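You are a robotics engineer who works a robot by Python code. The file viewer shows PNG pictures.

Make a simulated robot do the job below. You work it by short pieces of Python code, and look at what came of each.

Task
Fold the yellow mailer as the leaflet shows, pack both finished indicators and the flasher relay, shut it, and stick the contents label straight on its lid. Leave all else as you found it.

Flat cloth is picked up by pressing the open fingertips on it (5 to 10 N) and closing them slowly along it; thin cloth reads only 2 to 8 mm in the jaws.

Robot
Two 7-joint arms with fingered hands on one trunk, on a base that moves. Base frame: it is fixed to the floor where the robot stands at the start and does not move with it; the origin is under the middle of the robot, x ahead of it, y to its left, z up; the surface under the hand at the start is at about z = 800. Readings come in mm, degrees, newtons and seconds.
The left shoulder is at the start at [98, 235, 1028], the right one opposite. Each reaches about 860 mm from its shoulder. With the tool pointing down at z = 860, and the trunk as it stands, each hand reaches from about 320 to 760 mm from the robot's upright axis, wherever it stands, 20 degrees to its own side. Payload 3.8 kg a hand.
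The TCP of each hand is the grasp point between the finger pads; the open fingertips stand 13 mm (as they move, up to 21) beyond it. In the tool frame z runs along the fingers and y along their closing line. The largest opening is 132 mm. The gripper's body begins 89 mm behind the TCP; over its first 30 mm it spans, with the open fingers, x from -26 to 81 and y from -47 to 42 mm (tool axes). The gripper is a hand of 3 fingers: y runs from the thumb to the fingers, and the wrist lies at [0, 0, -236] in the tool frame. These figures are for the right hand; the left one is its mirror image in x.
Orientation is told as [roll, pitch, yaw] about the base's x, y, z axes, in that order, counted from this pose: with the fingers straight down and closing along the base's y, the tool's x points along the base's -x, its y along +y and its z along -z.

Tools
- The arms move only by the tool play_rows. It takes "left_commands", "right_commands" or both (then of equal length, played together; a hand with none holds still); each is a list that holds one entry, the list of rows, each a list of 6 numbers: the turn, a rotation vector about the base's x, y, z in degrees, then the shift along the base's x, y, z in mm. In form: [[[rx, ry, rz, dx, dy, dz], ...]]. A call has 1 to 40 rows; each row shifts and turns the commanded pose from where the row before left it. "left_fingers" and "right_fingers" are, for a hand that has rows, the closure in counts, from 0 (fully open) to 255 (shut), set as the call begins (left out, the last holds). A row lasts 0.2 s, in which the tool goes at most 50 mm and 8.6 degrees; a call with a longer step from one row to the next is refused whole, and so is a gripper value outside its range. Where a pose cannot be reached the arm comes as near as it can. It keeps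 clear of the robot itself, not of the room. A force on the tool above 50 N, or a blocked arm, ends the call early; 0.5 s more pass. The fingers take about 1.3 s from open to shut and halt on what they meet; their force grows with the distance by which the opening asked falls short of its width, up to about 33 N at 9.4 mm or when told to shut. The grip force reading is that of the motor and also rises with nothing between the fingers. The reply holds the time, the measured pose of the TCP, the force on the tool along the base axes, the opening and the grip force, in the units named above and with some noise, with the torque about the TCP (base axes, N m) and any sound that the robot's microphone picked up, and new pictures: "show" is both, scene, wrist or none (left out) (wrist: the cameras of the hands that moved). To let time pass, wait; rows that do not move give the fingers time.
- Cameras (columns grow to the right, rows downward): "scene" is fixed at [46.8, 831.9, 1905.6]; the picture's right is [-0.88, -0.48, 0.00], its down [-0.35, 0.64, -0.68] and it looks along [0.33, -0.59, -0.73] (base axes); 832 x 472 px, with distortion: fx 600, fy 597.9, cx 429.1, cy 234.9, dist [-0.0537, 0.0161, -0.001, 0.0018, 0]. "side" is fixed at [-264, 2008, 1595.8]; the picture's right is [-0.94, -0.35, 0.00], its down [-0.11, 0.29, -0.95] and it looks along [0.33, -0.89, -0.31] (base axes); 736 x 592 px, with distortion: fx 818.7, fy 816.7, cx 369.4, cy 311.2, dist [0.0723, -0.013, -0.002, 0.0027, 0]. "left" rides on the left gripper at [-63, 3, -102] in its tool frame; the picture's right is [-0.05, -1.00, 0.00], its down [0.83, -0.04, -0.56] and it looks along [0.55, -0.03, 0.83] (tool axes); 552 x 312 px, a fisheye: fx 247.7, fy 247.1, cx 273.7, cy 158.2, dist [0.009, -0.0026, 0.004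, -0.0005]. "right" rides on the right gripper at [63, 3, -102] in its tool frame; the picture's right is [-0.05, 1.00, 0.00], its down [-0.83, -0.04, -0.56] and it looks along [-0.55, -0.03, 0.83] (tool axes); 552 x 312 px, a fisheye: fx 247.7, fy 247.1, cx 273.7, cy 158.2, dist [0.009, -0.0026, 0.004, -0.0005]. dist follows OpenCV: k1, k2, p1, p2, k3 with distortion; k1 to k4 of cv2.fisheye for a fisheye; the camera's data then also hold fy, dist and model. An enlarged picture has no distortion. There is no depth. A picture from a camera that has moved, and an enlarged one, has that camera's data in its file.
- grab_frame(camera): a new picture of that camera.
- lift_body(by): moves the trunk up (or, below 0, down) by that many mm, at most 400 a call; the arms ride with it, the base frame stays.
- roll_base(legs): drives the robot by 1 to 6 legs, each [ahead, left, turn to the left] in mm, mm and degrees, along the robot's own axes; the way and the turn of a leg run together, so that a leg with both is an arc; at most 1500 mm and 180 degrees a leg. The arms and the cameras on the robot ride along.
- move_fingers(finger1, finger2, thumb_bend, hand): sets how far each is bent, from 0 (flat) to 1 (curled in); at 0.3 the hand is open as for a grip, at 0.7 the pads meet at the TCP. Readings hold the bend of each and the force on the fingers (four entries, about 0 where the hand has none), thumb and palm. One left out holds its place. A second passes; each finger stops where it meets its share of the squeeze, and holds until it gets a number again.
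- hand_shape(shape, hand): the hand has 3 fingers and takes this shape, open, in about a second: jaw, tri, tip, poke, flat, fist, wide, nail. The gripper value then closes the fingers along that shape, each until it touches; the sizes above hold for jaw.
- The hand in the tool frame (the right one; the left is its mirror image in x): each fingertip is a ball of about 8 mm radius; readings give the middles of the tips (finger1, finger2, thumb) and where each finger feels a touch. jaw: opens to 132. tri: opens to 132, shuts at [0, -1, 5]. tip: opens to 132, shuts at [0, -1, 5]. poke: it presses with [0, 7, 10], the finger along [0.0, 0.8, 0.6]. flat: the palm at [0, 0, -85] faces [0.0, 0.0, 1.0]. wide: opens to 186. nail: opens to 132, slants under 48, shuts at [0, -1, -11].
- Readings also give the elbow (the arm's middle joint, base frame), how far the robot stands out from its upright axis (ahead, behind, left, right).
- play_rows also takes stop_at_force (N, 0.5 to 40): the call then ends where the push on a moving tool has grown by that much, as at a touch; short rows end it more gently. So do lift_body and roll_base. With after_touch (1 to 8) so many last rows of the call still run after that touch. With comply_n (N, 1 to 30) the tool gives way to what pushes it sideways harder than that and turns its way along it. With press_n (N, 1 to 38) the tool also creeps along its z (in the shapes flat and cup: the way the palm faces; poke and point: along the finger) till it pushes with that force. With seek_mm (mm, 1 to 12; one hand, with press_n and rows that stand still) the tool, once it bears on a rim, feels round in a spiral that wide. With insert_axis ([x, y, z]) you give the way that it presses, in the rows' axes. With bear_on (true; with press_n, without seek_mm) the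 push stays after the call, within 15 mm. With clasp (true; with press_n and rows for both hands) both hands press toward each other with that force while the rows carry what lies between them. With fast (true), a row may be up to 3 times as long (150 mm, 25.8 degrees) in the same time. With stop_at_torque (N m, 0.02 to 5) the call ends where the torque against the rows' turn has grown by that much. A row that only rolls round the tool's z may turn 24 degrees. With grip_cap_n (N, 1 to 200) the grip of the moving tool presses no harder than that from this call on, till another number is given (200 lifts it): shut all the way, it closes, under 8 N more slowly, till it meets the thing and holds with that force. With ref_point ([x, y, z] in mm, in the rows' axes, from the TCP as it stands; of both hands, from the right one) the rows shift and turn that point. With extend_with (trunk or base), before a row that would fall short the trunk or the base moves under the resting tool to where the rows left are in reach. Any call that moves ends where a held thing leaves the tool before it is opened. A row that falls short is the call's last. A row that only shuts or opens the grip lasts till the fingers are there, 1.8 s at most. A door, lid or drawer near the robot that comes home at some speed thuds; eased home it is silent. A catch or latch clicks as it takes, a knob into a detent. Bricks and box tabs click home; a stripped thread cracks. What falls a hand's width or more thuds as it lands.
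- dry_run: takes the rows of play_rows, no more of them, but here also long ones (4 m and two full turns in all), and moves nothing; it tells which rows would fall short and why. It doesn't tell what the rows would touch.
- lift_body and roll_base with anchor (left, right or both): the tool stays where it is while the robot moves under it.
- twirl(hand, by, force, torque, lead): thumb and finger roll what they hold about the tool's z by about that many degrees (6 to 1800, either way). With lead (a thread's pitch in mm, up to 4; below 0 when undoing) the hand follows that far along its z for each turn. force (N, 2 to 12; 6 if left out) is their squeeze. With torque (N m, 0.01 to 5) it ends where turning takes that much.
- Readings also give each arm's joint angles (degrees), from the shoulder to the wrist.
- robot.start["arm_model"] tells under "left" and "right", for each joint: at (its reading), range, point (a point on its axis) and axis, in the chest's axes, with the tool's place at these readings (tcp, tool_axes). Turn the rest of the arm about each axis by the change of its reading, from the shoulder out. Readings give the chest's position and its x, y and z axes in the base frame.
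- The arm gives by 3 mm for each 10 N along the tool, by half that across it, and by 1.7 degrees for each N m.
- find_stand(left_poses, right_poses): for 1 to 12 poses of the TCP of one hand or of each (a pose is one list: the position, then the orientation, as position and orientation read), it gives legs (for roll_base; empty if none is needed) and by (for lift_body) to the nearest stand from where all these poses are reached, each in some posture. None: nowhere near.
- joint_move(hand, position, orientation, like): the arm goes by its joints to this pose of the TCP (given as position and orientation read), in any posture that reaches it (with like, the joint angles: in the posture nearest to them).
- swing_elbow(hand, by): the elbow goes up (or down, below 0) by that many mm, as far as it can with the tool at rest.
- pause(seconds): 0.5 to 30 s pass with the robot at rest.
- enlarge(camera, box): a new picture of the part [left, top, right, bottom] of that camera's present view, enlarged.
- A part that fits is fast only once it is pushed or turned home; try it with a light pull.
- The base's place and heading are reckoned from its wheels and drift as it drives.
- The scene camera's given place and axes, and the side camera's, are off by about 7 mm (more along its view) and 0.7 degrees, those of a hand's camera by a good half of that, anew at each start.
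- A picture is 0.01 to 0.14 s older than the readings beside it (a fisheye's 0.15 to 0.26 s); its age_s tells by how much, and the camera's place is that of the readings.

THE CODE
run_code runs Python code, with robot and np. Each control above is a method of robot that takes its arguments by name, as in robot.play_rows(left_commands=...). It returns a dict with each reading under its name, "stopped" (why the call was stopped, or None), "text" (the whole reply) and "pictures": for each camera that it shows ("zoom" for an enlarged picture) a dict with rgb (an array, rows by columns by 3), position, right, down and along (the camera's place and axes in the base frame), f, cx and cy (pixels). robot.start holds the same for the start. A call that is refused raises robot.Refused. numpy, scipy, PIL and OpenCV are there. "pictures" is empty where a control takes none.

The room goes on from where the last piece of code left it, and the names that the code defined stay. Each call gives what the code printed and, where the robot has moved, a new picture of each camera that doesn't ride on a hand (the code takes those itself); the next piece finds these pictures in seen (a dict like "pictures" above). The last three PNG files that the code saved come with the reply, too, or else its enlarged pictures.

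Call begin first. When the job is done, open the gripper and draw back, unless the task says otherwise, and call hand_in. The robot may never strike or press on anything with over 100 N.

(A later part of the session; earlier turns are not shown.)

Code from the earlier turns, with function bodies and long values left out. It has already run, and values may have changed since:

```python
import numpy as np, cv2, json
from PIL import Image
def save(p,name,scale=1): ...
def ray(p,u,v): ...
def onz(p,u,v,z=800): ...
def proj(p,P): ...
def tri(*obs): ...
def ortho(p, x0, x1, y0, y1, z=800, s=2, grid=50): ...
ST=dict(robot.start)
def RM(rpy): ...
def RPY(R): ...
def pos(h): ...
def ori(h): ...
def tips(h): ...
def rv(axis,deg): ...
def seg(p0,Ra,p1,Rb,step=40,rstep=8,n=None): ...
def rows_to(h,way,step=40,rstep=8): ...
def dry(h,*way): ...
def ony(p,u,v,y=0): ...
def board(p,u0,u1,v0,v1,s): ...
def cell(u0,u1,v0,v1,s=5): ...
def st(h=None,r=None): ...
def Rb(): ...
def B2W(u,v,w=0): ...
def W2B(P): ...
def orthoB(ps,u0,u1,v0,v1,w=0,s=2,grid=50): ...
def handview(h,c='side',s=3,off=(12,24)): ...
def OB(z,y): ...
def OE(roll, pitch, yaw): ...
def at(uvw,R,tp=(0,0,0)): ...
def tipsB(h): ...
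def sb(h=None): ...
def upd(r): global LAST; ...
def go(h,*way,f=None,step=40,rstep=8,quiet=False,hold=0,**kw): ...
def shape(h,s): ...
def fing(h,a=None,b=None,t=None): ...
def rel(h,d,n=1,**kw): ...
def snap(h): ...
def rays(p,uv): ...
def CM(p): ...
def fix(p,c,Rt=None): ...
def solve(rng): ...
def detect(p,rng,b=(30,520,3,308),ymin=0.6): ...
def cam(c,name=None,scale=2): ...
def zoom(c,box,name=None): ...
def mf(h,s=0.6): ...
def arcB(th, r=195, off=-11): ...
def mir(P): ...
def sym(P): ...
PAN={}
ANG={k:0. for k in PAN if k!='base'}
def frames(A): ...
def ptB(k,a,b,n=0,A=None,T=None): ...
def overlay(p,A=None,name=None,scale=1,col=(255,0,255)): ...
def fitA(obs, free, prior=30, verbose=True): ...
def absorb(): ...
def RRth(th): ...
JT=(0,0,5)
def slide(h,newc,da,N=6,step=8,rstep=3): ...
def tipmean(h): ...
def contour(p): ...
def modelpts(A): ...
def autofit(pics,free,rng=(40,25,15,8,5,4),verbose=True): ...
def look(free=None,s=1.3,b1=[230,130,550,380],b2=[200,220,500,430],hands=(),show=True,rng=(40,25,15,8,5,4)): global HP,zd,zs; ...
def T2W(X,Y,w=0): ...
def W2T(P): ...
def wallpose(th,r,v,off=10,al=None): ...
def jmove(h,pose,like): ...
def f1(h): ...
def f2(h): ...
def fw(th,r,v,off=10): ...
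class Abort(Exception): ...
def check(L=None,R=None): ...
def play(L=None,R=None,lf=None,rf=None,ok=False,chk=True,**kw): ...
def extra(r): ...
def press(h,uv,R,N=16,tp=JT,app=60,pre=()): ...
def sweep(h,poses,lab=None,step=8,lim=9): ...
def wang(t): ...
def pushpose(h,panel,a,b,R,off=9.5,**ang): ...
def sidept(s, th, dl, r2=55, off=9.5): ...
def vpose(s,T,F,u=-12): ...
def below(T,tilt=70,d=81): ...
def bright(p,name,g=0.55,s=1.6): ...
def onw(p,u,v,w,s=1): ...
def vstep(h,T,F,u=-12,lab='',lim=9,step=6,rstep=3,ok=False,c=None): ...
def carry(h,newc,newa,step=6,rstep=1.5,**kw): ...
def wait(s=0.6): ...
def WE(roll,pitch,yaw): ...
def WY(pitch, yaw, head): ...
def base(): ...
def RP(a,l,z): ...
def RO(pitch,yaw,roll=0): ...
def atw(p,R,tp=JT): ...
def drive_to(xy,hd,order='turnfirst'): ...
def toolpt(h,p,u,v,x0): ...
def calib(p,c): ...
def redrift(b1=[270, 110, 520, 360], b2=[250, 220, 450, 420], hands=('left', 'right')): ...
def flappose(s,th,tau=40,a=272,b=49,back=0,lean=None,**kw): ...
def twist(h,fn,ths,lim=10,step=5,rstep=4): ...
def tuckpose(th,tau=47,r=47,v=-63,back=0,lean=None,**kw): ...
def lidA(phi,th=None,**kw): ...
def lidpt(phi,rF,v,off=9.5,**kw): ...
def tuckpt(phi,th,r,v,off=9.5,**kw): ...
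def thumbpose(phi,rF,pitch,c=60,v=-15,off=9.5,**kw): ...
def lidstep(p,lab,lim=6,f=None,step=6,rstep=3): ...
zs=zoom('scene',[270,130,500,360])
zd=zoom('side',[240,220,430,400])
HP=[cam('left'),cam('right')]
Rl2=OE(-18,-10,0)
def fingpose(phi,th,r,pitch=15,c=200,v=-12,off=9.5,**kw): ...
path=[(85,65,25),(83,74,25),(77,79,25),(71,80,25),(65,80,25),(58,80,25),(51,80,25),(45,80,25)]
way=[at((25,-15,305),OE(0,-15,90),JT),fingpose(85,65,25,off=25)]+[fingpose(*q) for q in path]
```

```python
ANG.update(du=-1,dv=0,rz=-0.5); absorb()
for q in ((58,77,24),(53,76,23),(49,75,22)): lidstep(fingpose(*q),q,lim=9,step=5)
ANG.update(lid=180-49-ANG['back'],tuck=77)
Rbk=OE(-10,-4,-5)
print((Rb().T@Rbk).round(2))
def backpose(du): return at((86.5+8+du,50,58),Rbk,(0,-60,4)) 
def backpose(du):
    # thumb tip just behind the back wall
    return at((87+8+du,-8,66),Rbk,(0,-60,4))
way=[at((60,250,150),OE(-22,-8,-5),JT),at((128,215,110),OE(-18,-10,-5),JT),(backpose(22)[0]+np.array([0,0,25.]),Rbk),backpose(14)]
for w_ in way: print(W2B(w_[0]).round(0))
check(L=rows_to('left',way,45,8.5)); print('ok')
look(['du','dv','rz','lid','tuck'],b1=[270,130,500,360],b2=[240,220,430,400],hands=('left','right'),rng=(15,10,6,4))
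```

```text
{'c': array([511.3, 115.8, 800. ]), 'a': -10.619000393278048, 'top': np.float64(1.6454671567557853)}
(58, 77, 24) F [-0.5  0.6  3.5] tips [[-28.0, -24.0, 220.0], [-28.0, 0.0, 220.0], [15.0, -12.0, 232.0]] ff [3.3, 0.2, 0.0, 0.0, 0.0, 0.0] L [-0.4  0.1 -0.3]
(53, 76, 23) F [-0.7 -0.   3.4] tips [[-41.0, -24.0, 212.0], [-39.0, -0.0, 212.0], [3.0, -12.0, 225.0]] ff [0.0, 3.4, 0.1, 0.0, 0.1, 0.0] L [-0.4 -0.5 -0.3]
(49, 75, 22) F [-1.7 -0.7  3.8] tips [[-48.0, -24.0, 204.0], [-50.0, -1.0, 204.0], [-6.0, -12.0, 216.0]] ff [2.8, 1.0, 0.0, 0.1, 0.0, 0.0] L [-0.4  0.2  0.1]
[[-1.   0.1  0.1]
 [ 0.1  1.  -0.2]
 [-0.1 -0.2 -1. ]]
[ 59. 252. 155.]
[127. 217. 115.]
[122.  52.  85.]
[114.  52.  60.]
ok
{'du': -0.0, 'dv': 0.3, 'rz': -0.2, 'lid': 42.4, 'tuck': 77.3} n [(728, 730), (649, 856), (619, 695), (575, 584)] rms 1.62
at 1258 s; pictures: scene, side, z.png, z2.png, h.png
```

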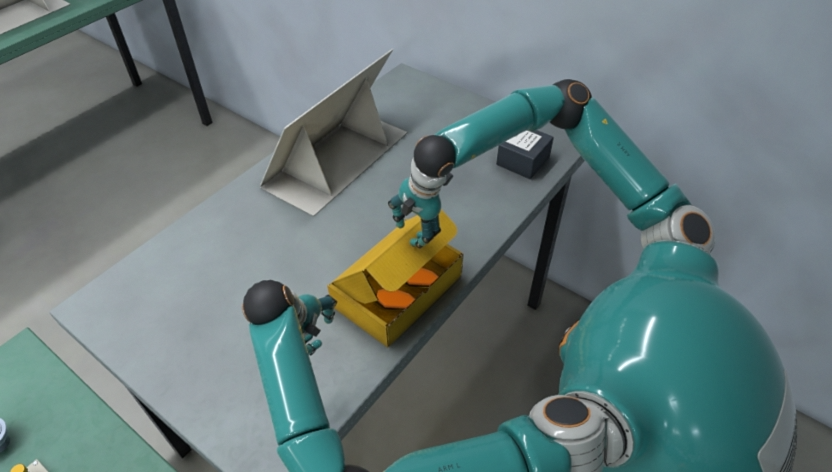

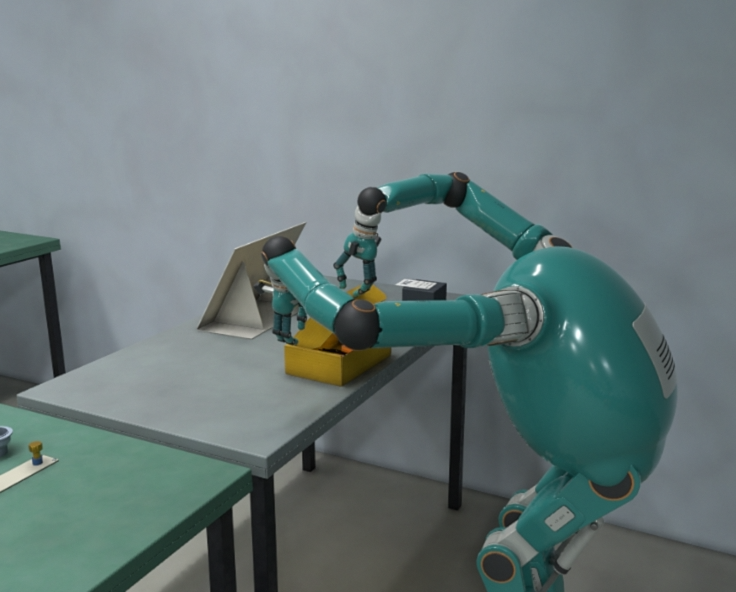

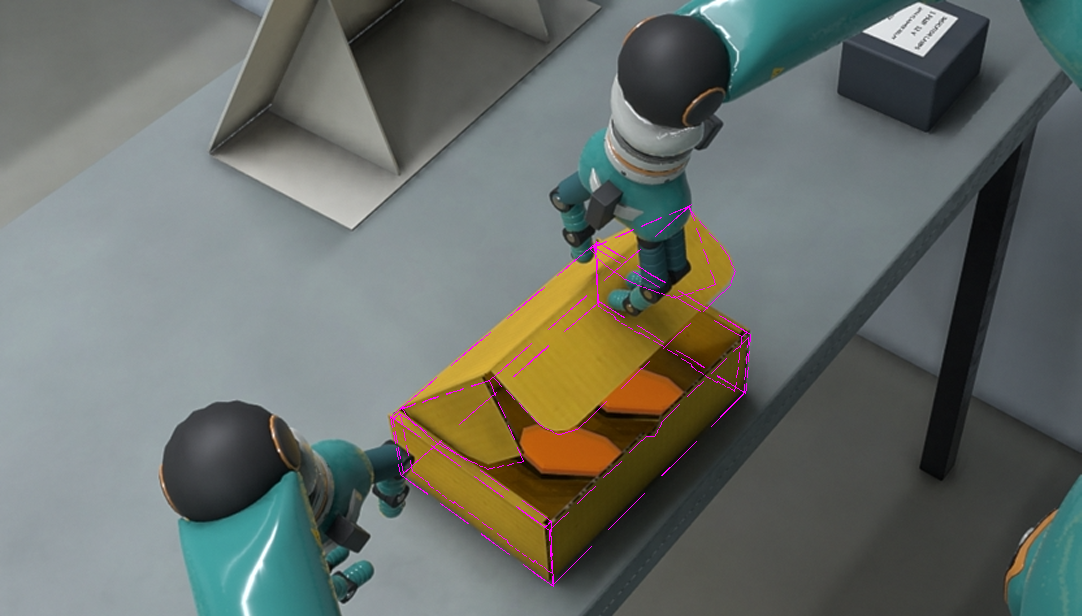

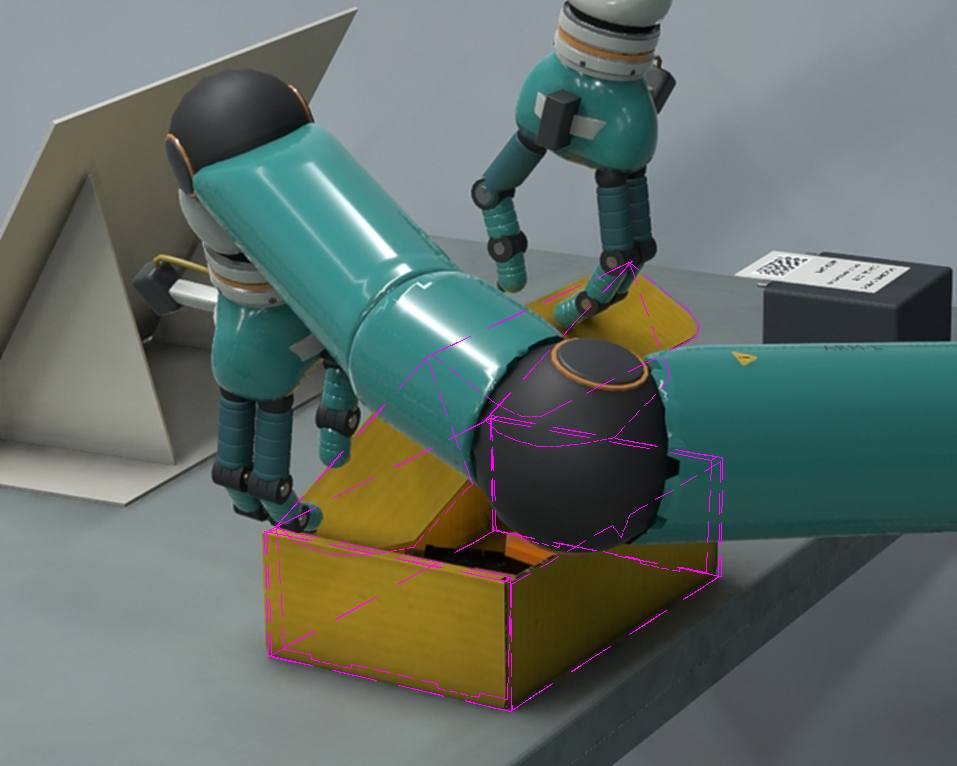

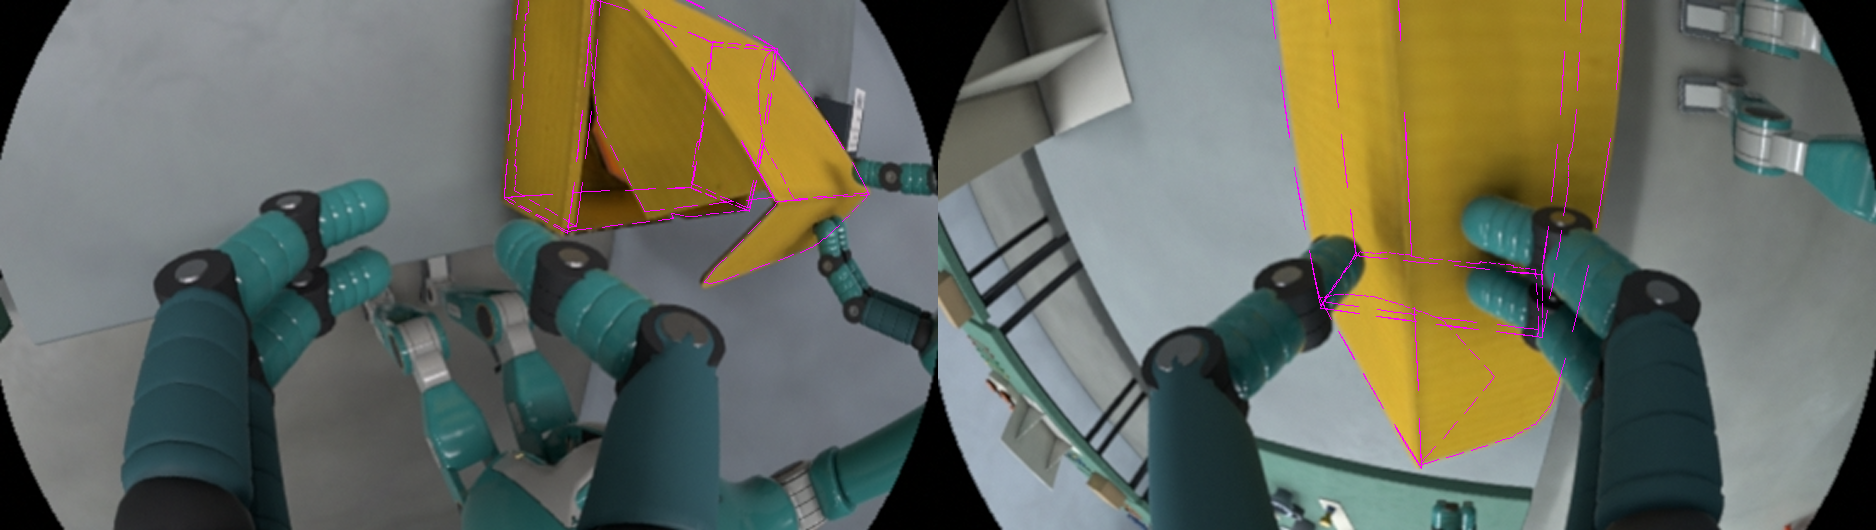

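```python
absorb()
go('left',*way[:2],f=60,step=25)
go('left',*way[2:],step=15,stop_at_force=3)
wait(0.5)
look(['du','dv','rz','lid','tuck','back'],b1=[270,130,500,360],b2=[240,220,430,400],hands=('left','right'),rng=(8,6,4)); sb()
```

```text
{'c': array([511.3, 116.1, 800. ]), 'a': -10.771175987046503, 'top': np.float64(1.6454671567557853)}
L tcp [126.5 216.4 117.5] tips [144.6 269.4  97.4] [119.1 270.8  93.4] [122.6 157.5 131.7] F [0.  0.5 0.4] ff [0.1, 0.0] [0.0, 0.1] J [112  46 -59  38 -85  87 -82] el [-207  310  290]
L tcp [114.3  52.4  58.9] tips [131.8 107.4  44.3] [106.2 109.7  42.9] [110.2  -7.8  65.6] F [ 0.8 -0.1  0.5] ff [0.0, 0.0] [0.0, 0.0] J [115  26 -66  32 -90  86 -69] el [-184  199  272]
{'du': 1.3, 'dv': -0.8, 'rz': 0.2, 'lid': 40.2, 'tuck': 77.1, 'back': 91.1} n [(604, 684), (737, 926), (525, 565), (571, 574)] rms 1.32
L tcp [114.4  52.6  58.7] tips [131.8 107.6  44.1] [106.1 109.9  42.7] [110.4  -7.6  65.4] F [-0.2 -0.1 -0.6] ff [0.1, 0.0] [0.0, 0.0] J [115  26 -66  32 -90  86 -69] el [-185  199  276]
R tcp [-28.5 -13.  214.3] tips [-49.9 -24.4 204. ] [-48.8  -1.5 203. ] [ -5.6 -12.9 216.1] F [-1.2 -0.4  2.5] ff [0.1, 2.7] [0.0, 0.0] J [143  46 -90  89 -76  84  78] el [-183 -298  437]
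at 1269 s; pictures: scene, side, z.png, z2.png, h.png
```

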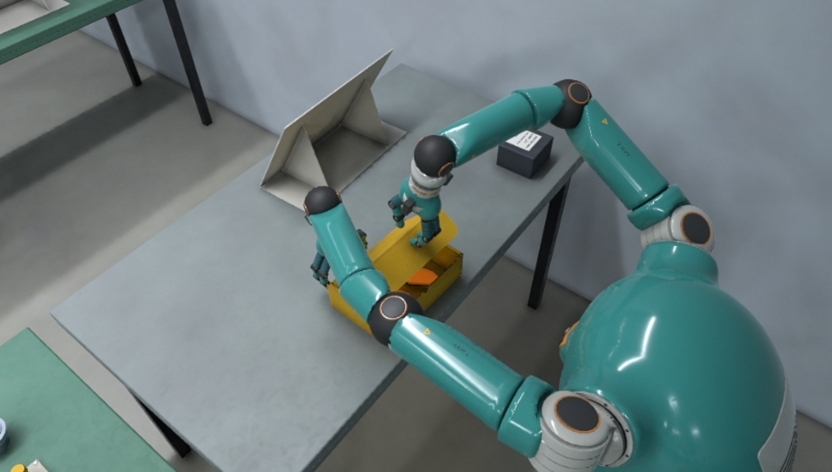

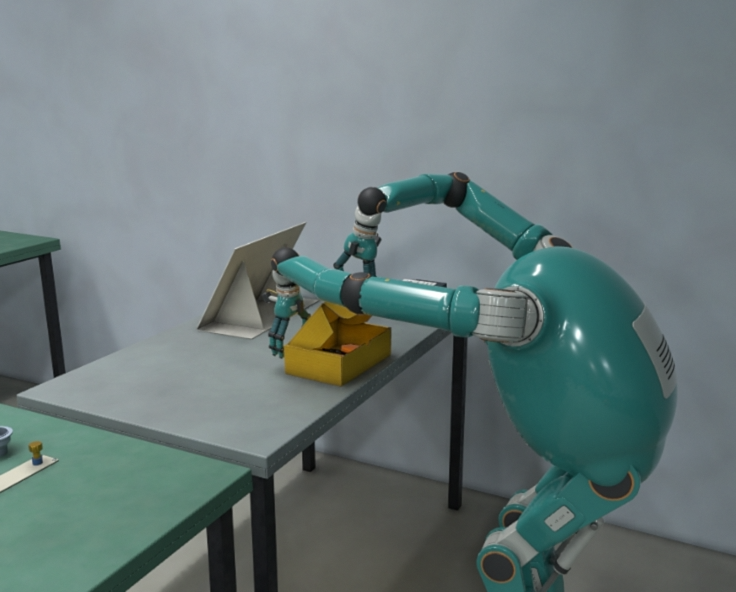

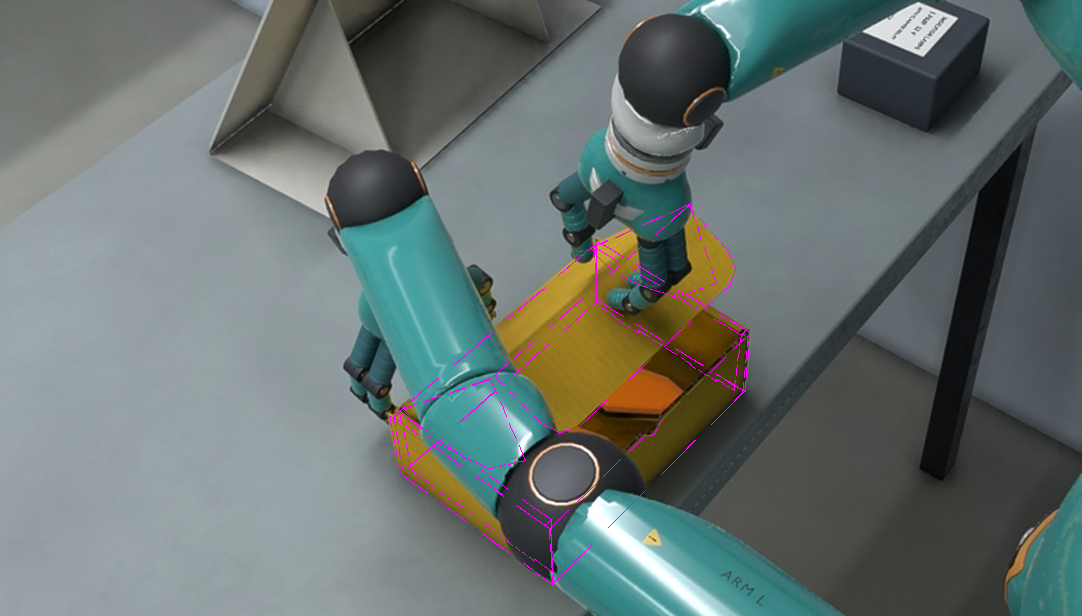

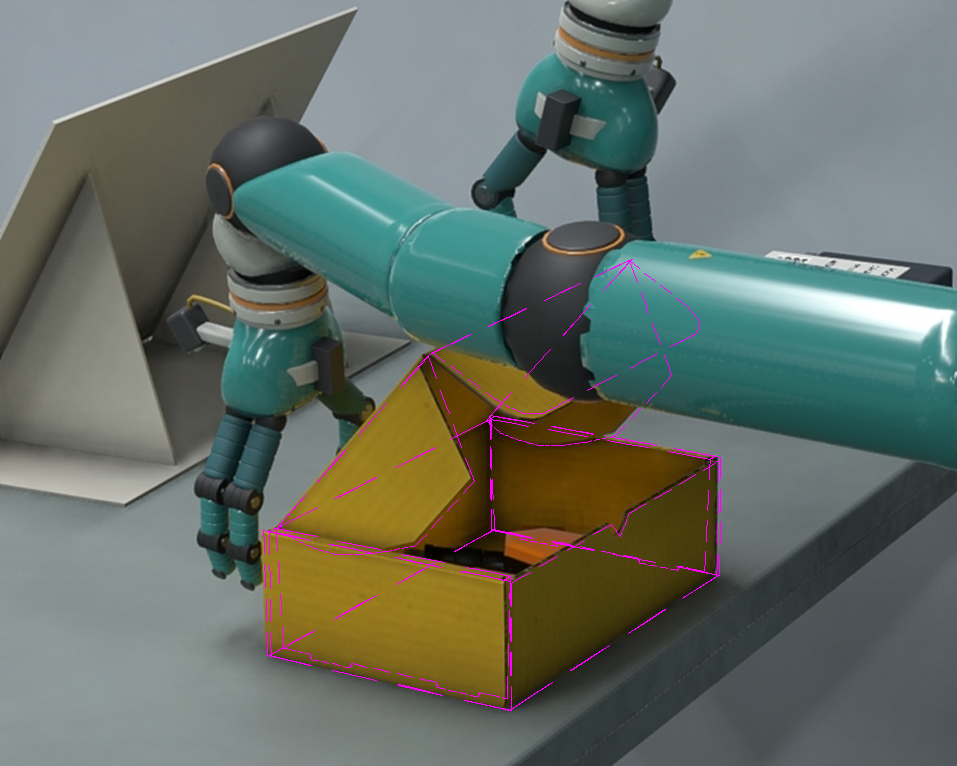

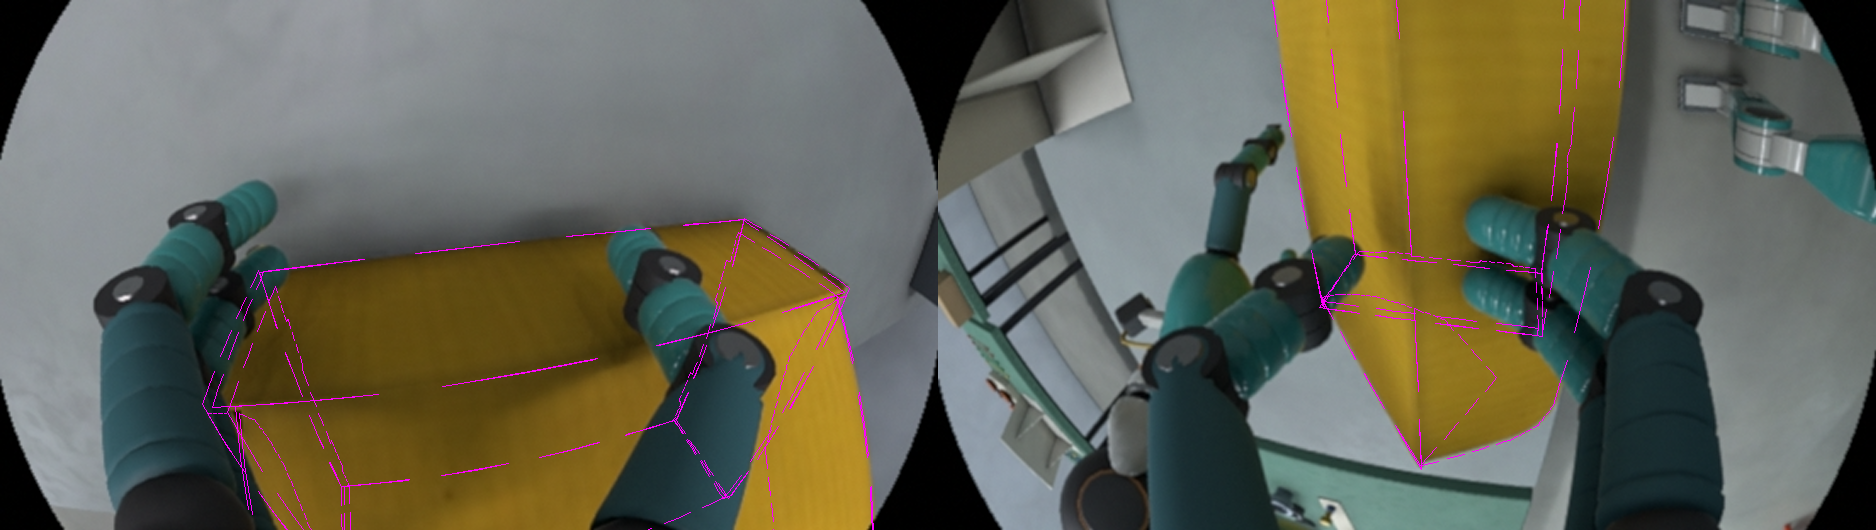

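```python
absorb(); ANG['back']=90.0; ANG['lid']=41.5
Rbk=OE(-10,-4,-8)
go('left',backpose(6),step=4,rstep=2,stop_at_force=2.5)
go('left',at((95.3,-16,65),Rbk,(0,-60,4)),step=2,stop_at_force=1.8,ok=True); print(mf('left'),ST['left_finger forces'])
def vlid(phi,th,r,rF,v=-12,offT=9.5,offP=9.5):
    T=tuckpt(phi,th,r,v,offT); P=lidpt(phi,rF,v,offP); d=np.linalg.norm(T-P); y=(T-P)/d
    z=np.array([-y[2],0,y[0]]); 
    if z[2]>0: z=-z
    return at((T+P)/2,OB(z,y),(0,-0.7,4.5)),int(np.clip(round((75.3-d/2)/0.263),0,255))
seq=[(46,76,26,18),(43,78,31,25),(40,82,38,33),(36,88,44,41),(33,95,45,45),(30,100,45,48),(27,103,45,50)]
for q in seq:
    p_,c=vlid(*q); print(q,W2B(p_[0]).round(0),c,np.degrees(np.arcsin((Rb().T@p_[1][:,2])[0])).round(0),ptB('tuck',400,0,0,lidA(q[0],q[1])).round(1))
check(R=rows_to('right',[vlid(*q)[0] for q in seq],20,5))
for q in seq[:4]:
    p_,c=vlid(*q); lidstep(p_,q,lim=10,f=c,step=4,rstep=3)
ANG.update(lid=54,tuck=88)
look(['du','dv','rz','lid','tuck'],b1=[290,190,480,360],b2=[260,260,420,400],hands=('left','right'),rng=(8,6,4))
```

```text
{'c': array([512.4, 115. , 800. ]), 'a': -10.599386604217507, 'top': np.float64(1.6454671567557853)}
L tcp [107.6  51.5  60.5] tips [128.4 105.5  46.8] [102.9 109.4  45.3] [99.8 -8.4 66.3] F [-0.4 -0.9 -0.8] ff [0.0, 0.0] [0.0, 0.0] J [115  26 -66  35 -90  86 -70] el [-181  206  274]
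L tcp [104.2  42.9  59. ] tips [125.1  96.8  45.3] [ 99.7 100.7  43.8] [ 96.4 -17.1  64.8] F [-0.7  0.6 -0.5] ff [0.0, 0.1] [0.0, 0.0] J [115  27 -66  37 -91  86 -68] el [-184  204  274]
[-0.2 -0.1 -0.2] [0.0, 0.0, 0.1, 0.0, 0.0, 0.1]
(46, 76, 26, 18) [-35. -12. 198.] 198 -2.0 [-90.1   0.  164.7]
(43, 78, 31, 25) [-41. -12. 187.] 181 -0.0 [-93.    0.  153.4]
(40, 82, 38, 33) [-45. -12. 175.] 161 4.0 [-93.5   0.  140.4]
(36, 88, 44, 41) [-49. -12. 159.] 146 10.0 [-91.9   0.  123.1]
(33, 95, 45, 45) [-50. -12. 148.] 145 14.0 [-86.8   0.  109.5]
(30, 100, 45, 48) [-50. -12. 139.] 146 18.0 [-82.6   0.   98.2]
(27, 103, 45, 50) [-51. -12. 131.] 146 21.0 [-79.9   0.   88.5]
(46, 76, 26, 18) F [-0.5  0.2  1.5] tips [[-58.0, -25.0, 193.0], [-58.0, -2.0, 194.0], [-12.0, -14.0, 193.0]] ff [1.6, 0.0, 0.1, 0.0, 0.0, 0.0] L [-0.5 -0.1 -0.5]
(43, 78, 31, 25) F [-1.7 -1.1  2.1] tips [[-68.0, -22.0, 183.0], [-67.0, 2.0, 183.0], [-12.0, -10.0, 184.0]] ff [0.9, 1.5, 0.1, 0.0, 0.0, 0.0] L [ 0.4 -0.7 -1. ]
(40, 82, 38, 33) F [-1.5 -0.3  2. ] tips [[-78.0, -24.0, 167.0], [-80.0, -0.0, 166.0], [-14.0, -11.0, 172.0]] ff [0.5, 2.1, 0.0, 0.1, 0.0, 0.0] L [-0.3  0.3  0.5]
(36, 88, 44, 41) F [-2.   0.1  1.5] tips [[-85.0, -24.0, 147.0], [-86.0, 0.0, 147.0], [-13.0, -12.0, 161.0]] ff [1.4, 1.2, 0.0, 0.0, 0.1, 0.0] L [ 0.8  0.6 -0.1]
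{'du': 2.2, 'dv': 0.3, 'rz': 0.0, 'lid': 60.0, 'tuck': 75.9} n [(608, 717), (479, 592), (591, 639), (642, 644)] rms 1.13
at 1279 s; pictures: scene, side, z.png, z2.png, h.png
```

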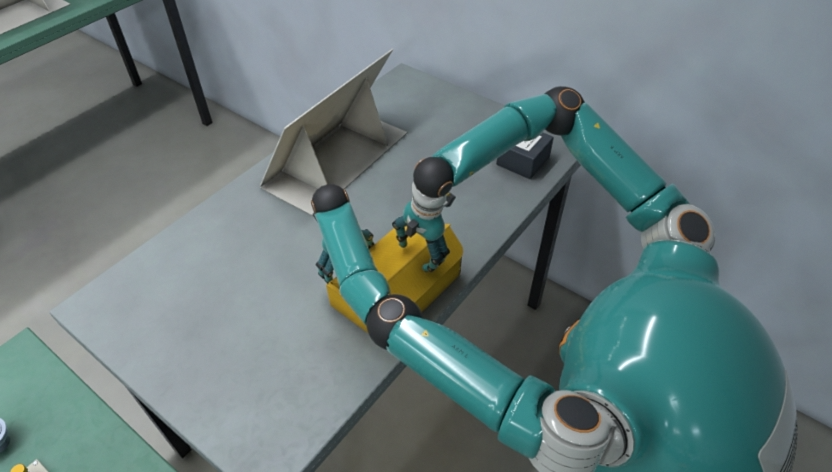

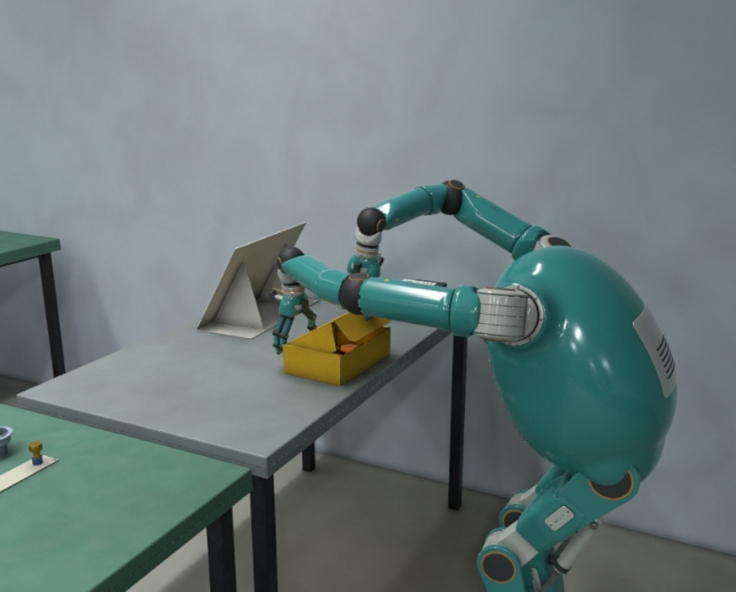

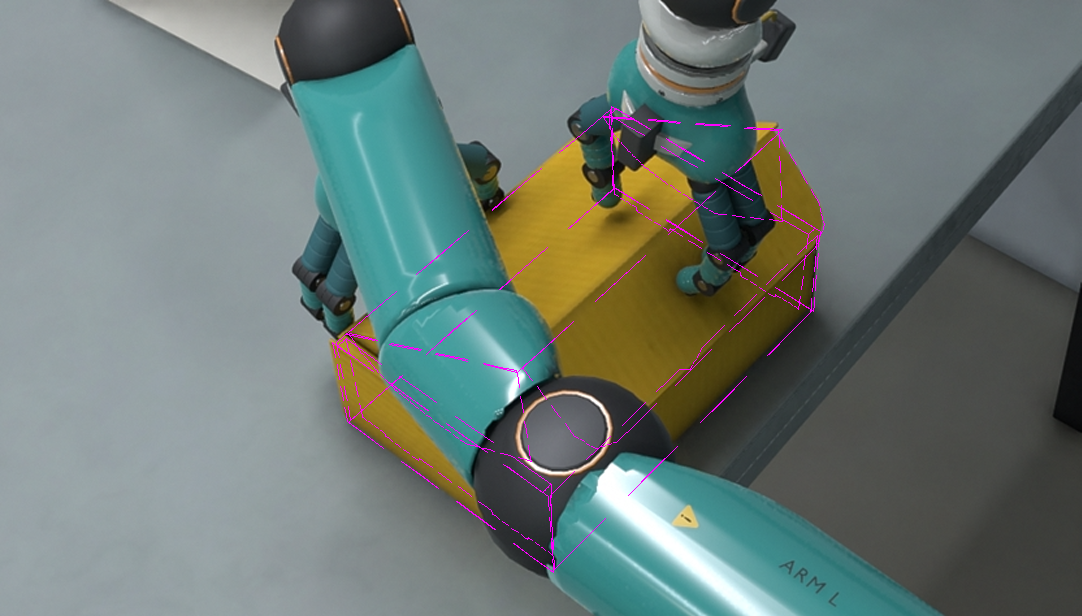

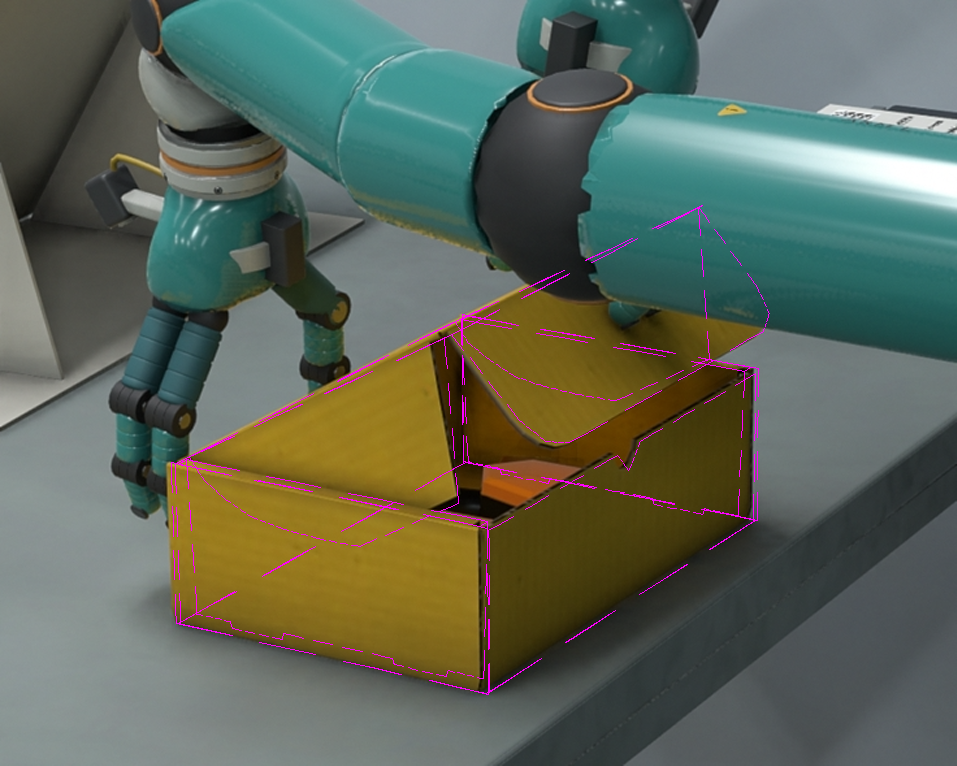

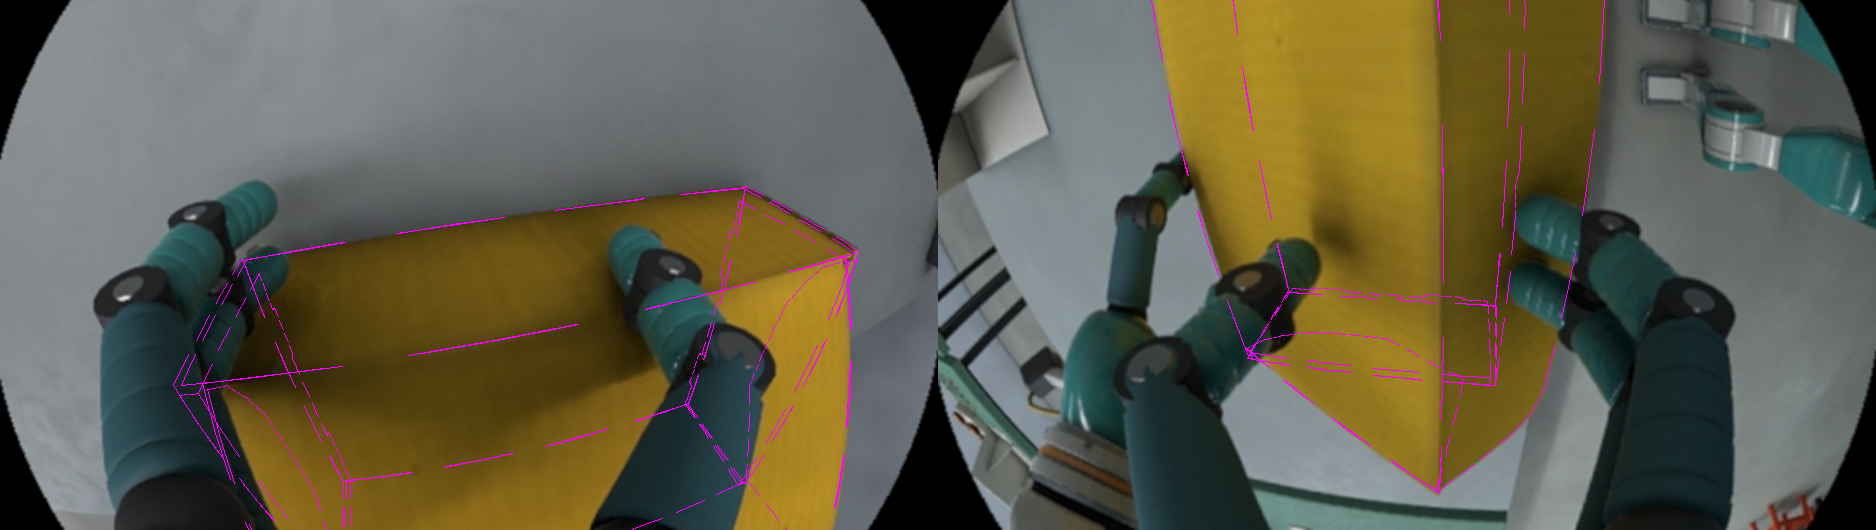

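```python
absorb(); print(tipsB('right'))
seq=[(30.5,77,33,42),(30.5,84,32,42),(30.5,91,31.5,42),(30.5,98,31,42),(30,103,31,42)]
for q in seq:
    p_,c=vlid(*q); print(q,W2B(p_[0]).round(0),c,np.degrees(np.arcsin((Rb().T@p_[1][:,2])[0])).round(0),tuckpt(q[0],q[1],q[2],0).round(1))
for q in seq:
    p_,c=vlid(*q); lidstep(p_,q,lim=12,f=c,step=3,rstep=2)
ANG.update(lid=60,tuck=100)
look(['du','dv','rz','lid','tuck'],b1=[290,190,480,360],b2=[275,290,405,395],hands=('left','right'),rng=(12,8,6,4)); print(ptB('tuck',400,0,0).round(1))
```

```text
{'c': array([514.7, 114.9, 800. ]), 'a': -10.594738199498476, 'top': np.float64(1.6454671567557853)}
[[-87.3 -24.5 146.6]
 [-88.6   0.1 146.7]
 [-15.2 -12.1 160.7]]
(30.5, 77, 33, 42) [-54. -12. 153.] 153 3.0 [-87.9   0.  146.6]
(30.5, 84, 32, 42) [-53. -12. 152.] 158 6.0 [-85.    0.  143.9]
(30.5, 91, 31.5, 42) [-51. -12. 150.] 162 8.0 [-82.2   0.  141.3]
(30.5, 98, 31, 42) [-50. -12. 149.] 168 11.0 [-79.   0. 139.]
(30, 103, 31, 42) [-50. -12. 147.] 171 13.0 [-77.3   0.  135.9]
(30.5, 77, 33, 42) F [-1.3 -0.8  1.3] tips [[-87.0, -25.0, 145.0], [-87.0, -1.0, 145.0], [-17.0, -13.0, 151.0]] ff [1.1, 1.0, 0.1, 0.0, 0.0, 0.0] L [ 1.6  1.4 -0.1]
(30.5, 84, 32, 42) F [-1.7 -1.8  1.7] tips [[-86.0, -23.0, 144.0], [-86.0, 2.0, 145.0], [-18.0, -11.0, 152.0]] ff [1.3, 1.5, 0.0, 0.0, 0.0, 0.0] L [1.2 1.2 0.5]
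(30.5, 91, 31.5, 42) F [-2.4  1.2  1.4] tips [[-84.0, -26.0, 140.0], [-83.0, -1.0, 140.0], [-17.0, -13.0, 151.0]] ff [1.2, 1.7, 0.0, 0.0, 0.1, 0.0] L [ 1.8 -0.3  0.7]
(30.5, 98, 31, 42) F [-4.3 -0.4  2. ] tips [[-81.0, -25.0, 136.0], [-81.0, -1.0, 136.0], [-19.0, -13.0, 151.0]] ff [2.5, 2.6, 0.1, 0.1, 0.1, 0.0] L [ 2.5 -0.5  1.2]
(30, 103, 31, 42) F [-5.  -1.   2.4] tips [[-75.0, -24.0, 136.0], [-75.0, 1.0, 137.0], [-16.0, -12.0, 150.0]] ff [2.6, 2.7, 0.0, 0.0, 0.0, 0.1] L [ 3.4 -0.1  1. ]
{'du': 2.3, 'dv': 0.5, 'rz': -0.3, 'lid': 61.9, 'tuck': 94.2} n [(606, 723), (395, 505), (592, 640), (607, 631)] rms 1.28
[-87.4   1.   95. ]
at 1287 s; pictures: scene, side, z.png, z2.png, h.png
```

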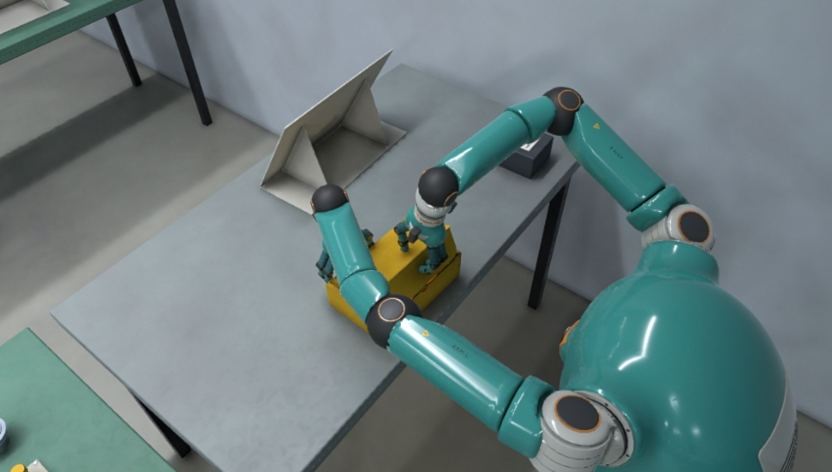

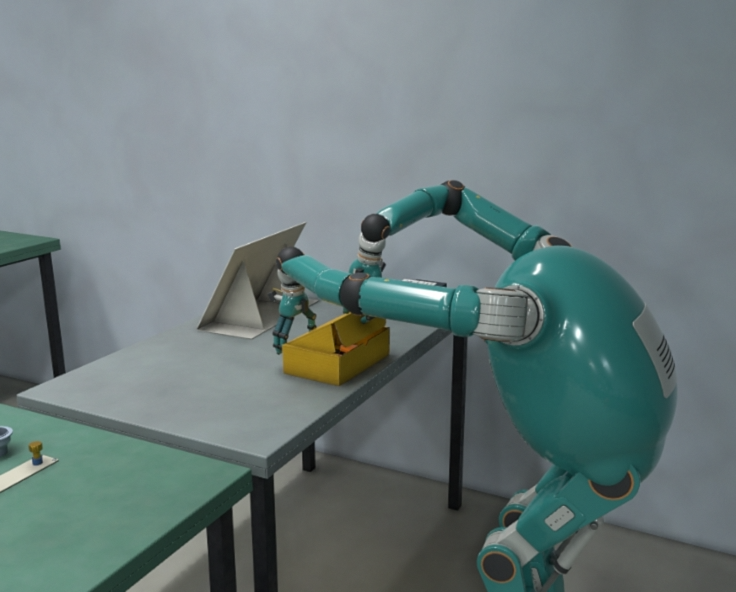

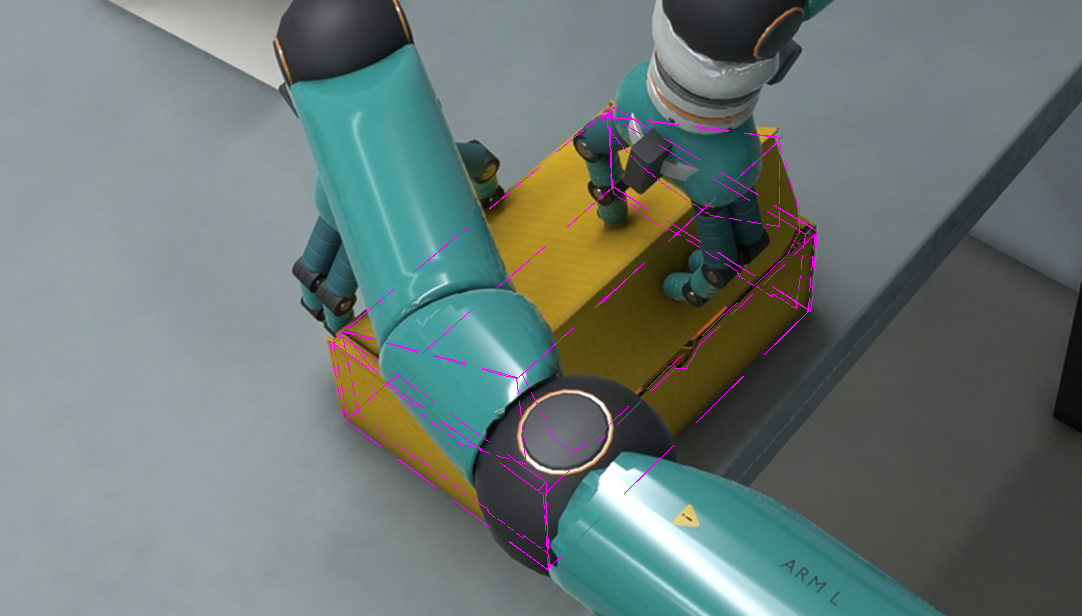

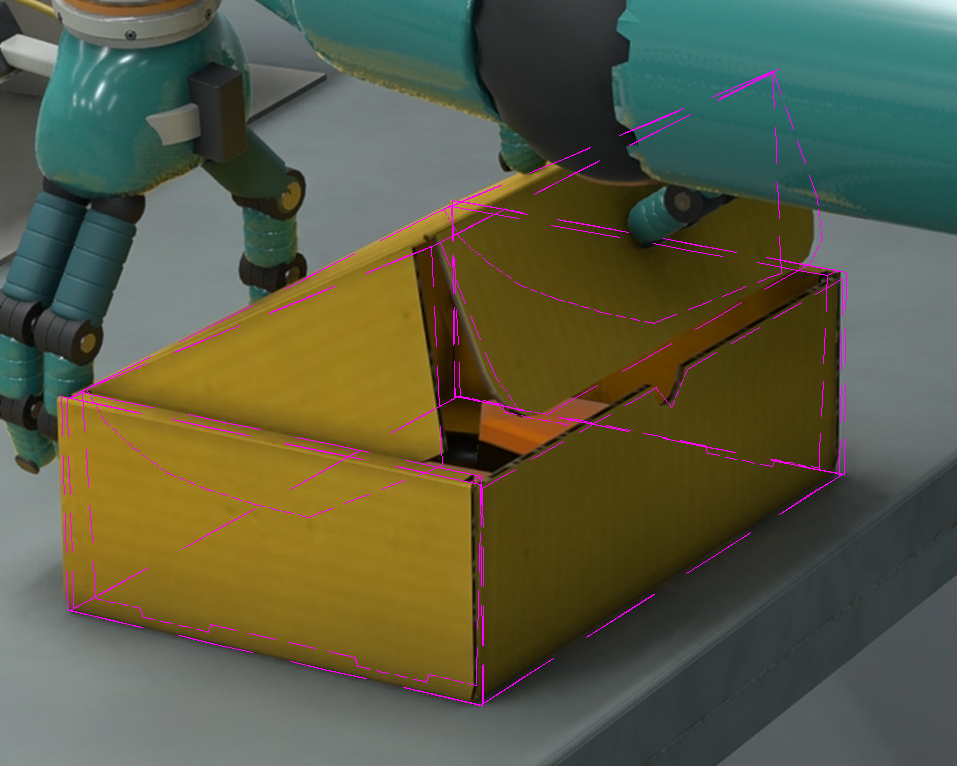

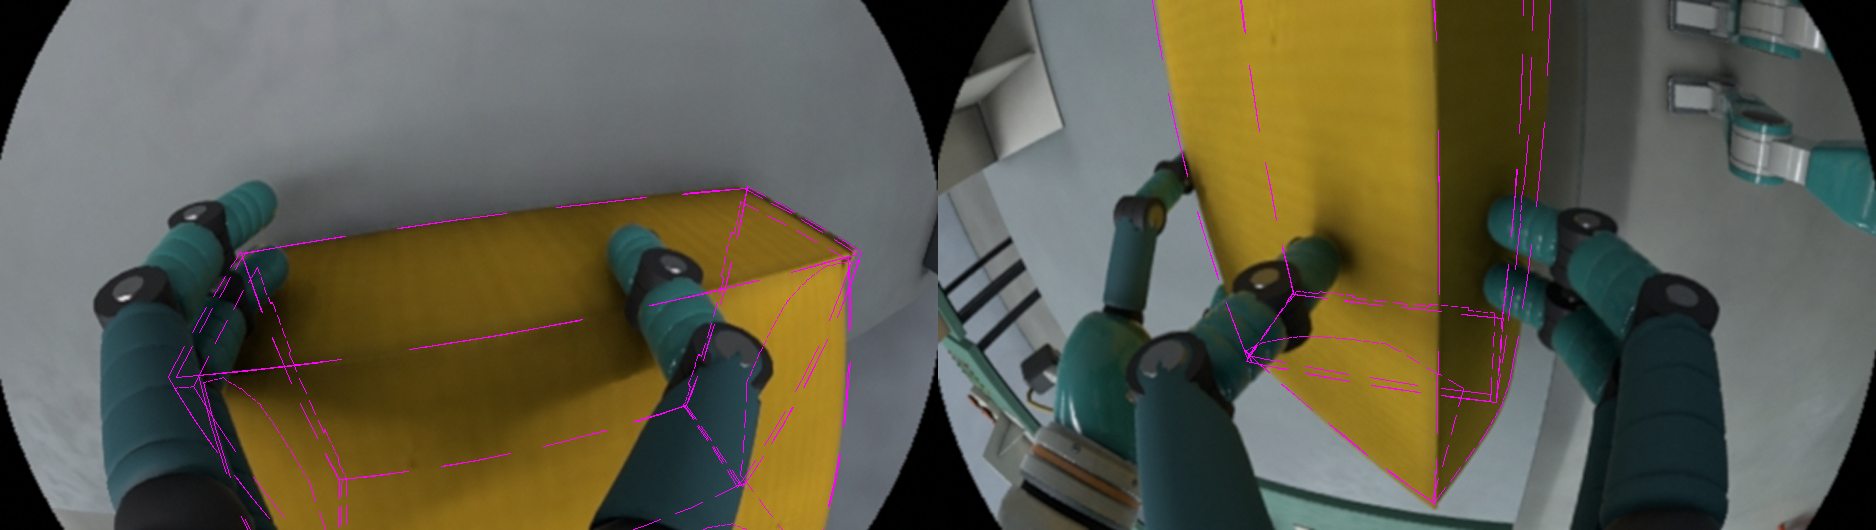

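```python
absorb()
for q in [(30,102,31,42),(29.5,105.5,31,42)]:
    p_,c=vlid(*q); lidstep(p_,q,lim=14,f=c,step=2,rstep=2)
ANG.update(lid=61,tuck=101)
look(['du','dv','rz','lid','tuck'],b1=[290,190,480,360],b2=[275,290,405,395],hands=('left','right'),rng=(6,4),show=False); print(ptB('tuck',400,0,0).round(1),ptB('front',-163,20,0).round(1))
z1=zoom('scene',[405,250,475,320],'z.png'); z2=zoom('side',[320,305,400,365],'z2.png'); save(HP[1],'r.png',2)
```

```text
{'c': array([517., 115., 800.]), 'a': -10.920421321672327, 'top': np.float64(1.6454671567557853)}
(30, 102, 31, 42) F [-4.7 -1.6  2.8] tips [[-79.0, -23.0, 136.0], [-80.0, 2.0, 135.0], [-20.0, -11.0, 150.0]] ff [2.3, 2.7, 0.0, 0.0, 0.0, 0.0] L [3.4 1.  1.5]
(29.5, 105.5, 31, 42) F [-5.   0.8  2.4] tips [[-76.0, -23.0, 132.0], [-76.0, -0.0, 133.0], [-18.0, -12.0, 149.0]] ff [3.4, 2.1, 0.0, 0.0, 0.0, 0.0] L [4.  0.2 0. ]
{'du': 0.4, 'dv': 0.2, 'rz': 0.0, 'lid': 62.3, 'tuck': 103.2} n [(624, 725), (391, 507), (592, 637), (595, 605)] rms 1.16
[-79.3   0.1  90.5] [-84.7  20.   78.7]
at 1289 s; pictures: scene, side, z.png, z2.png, r.png
```

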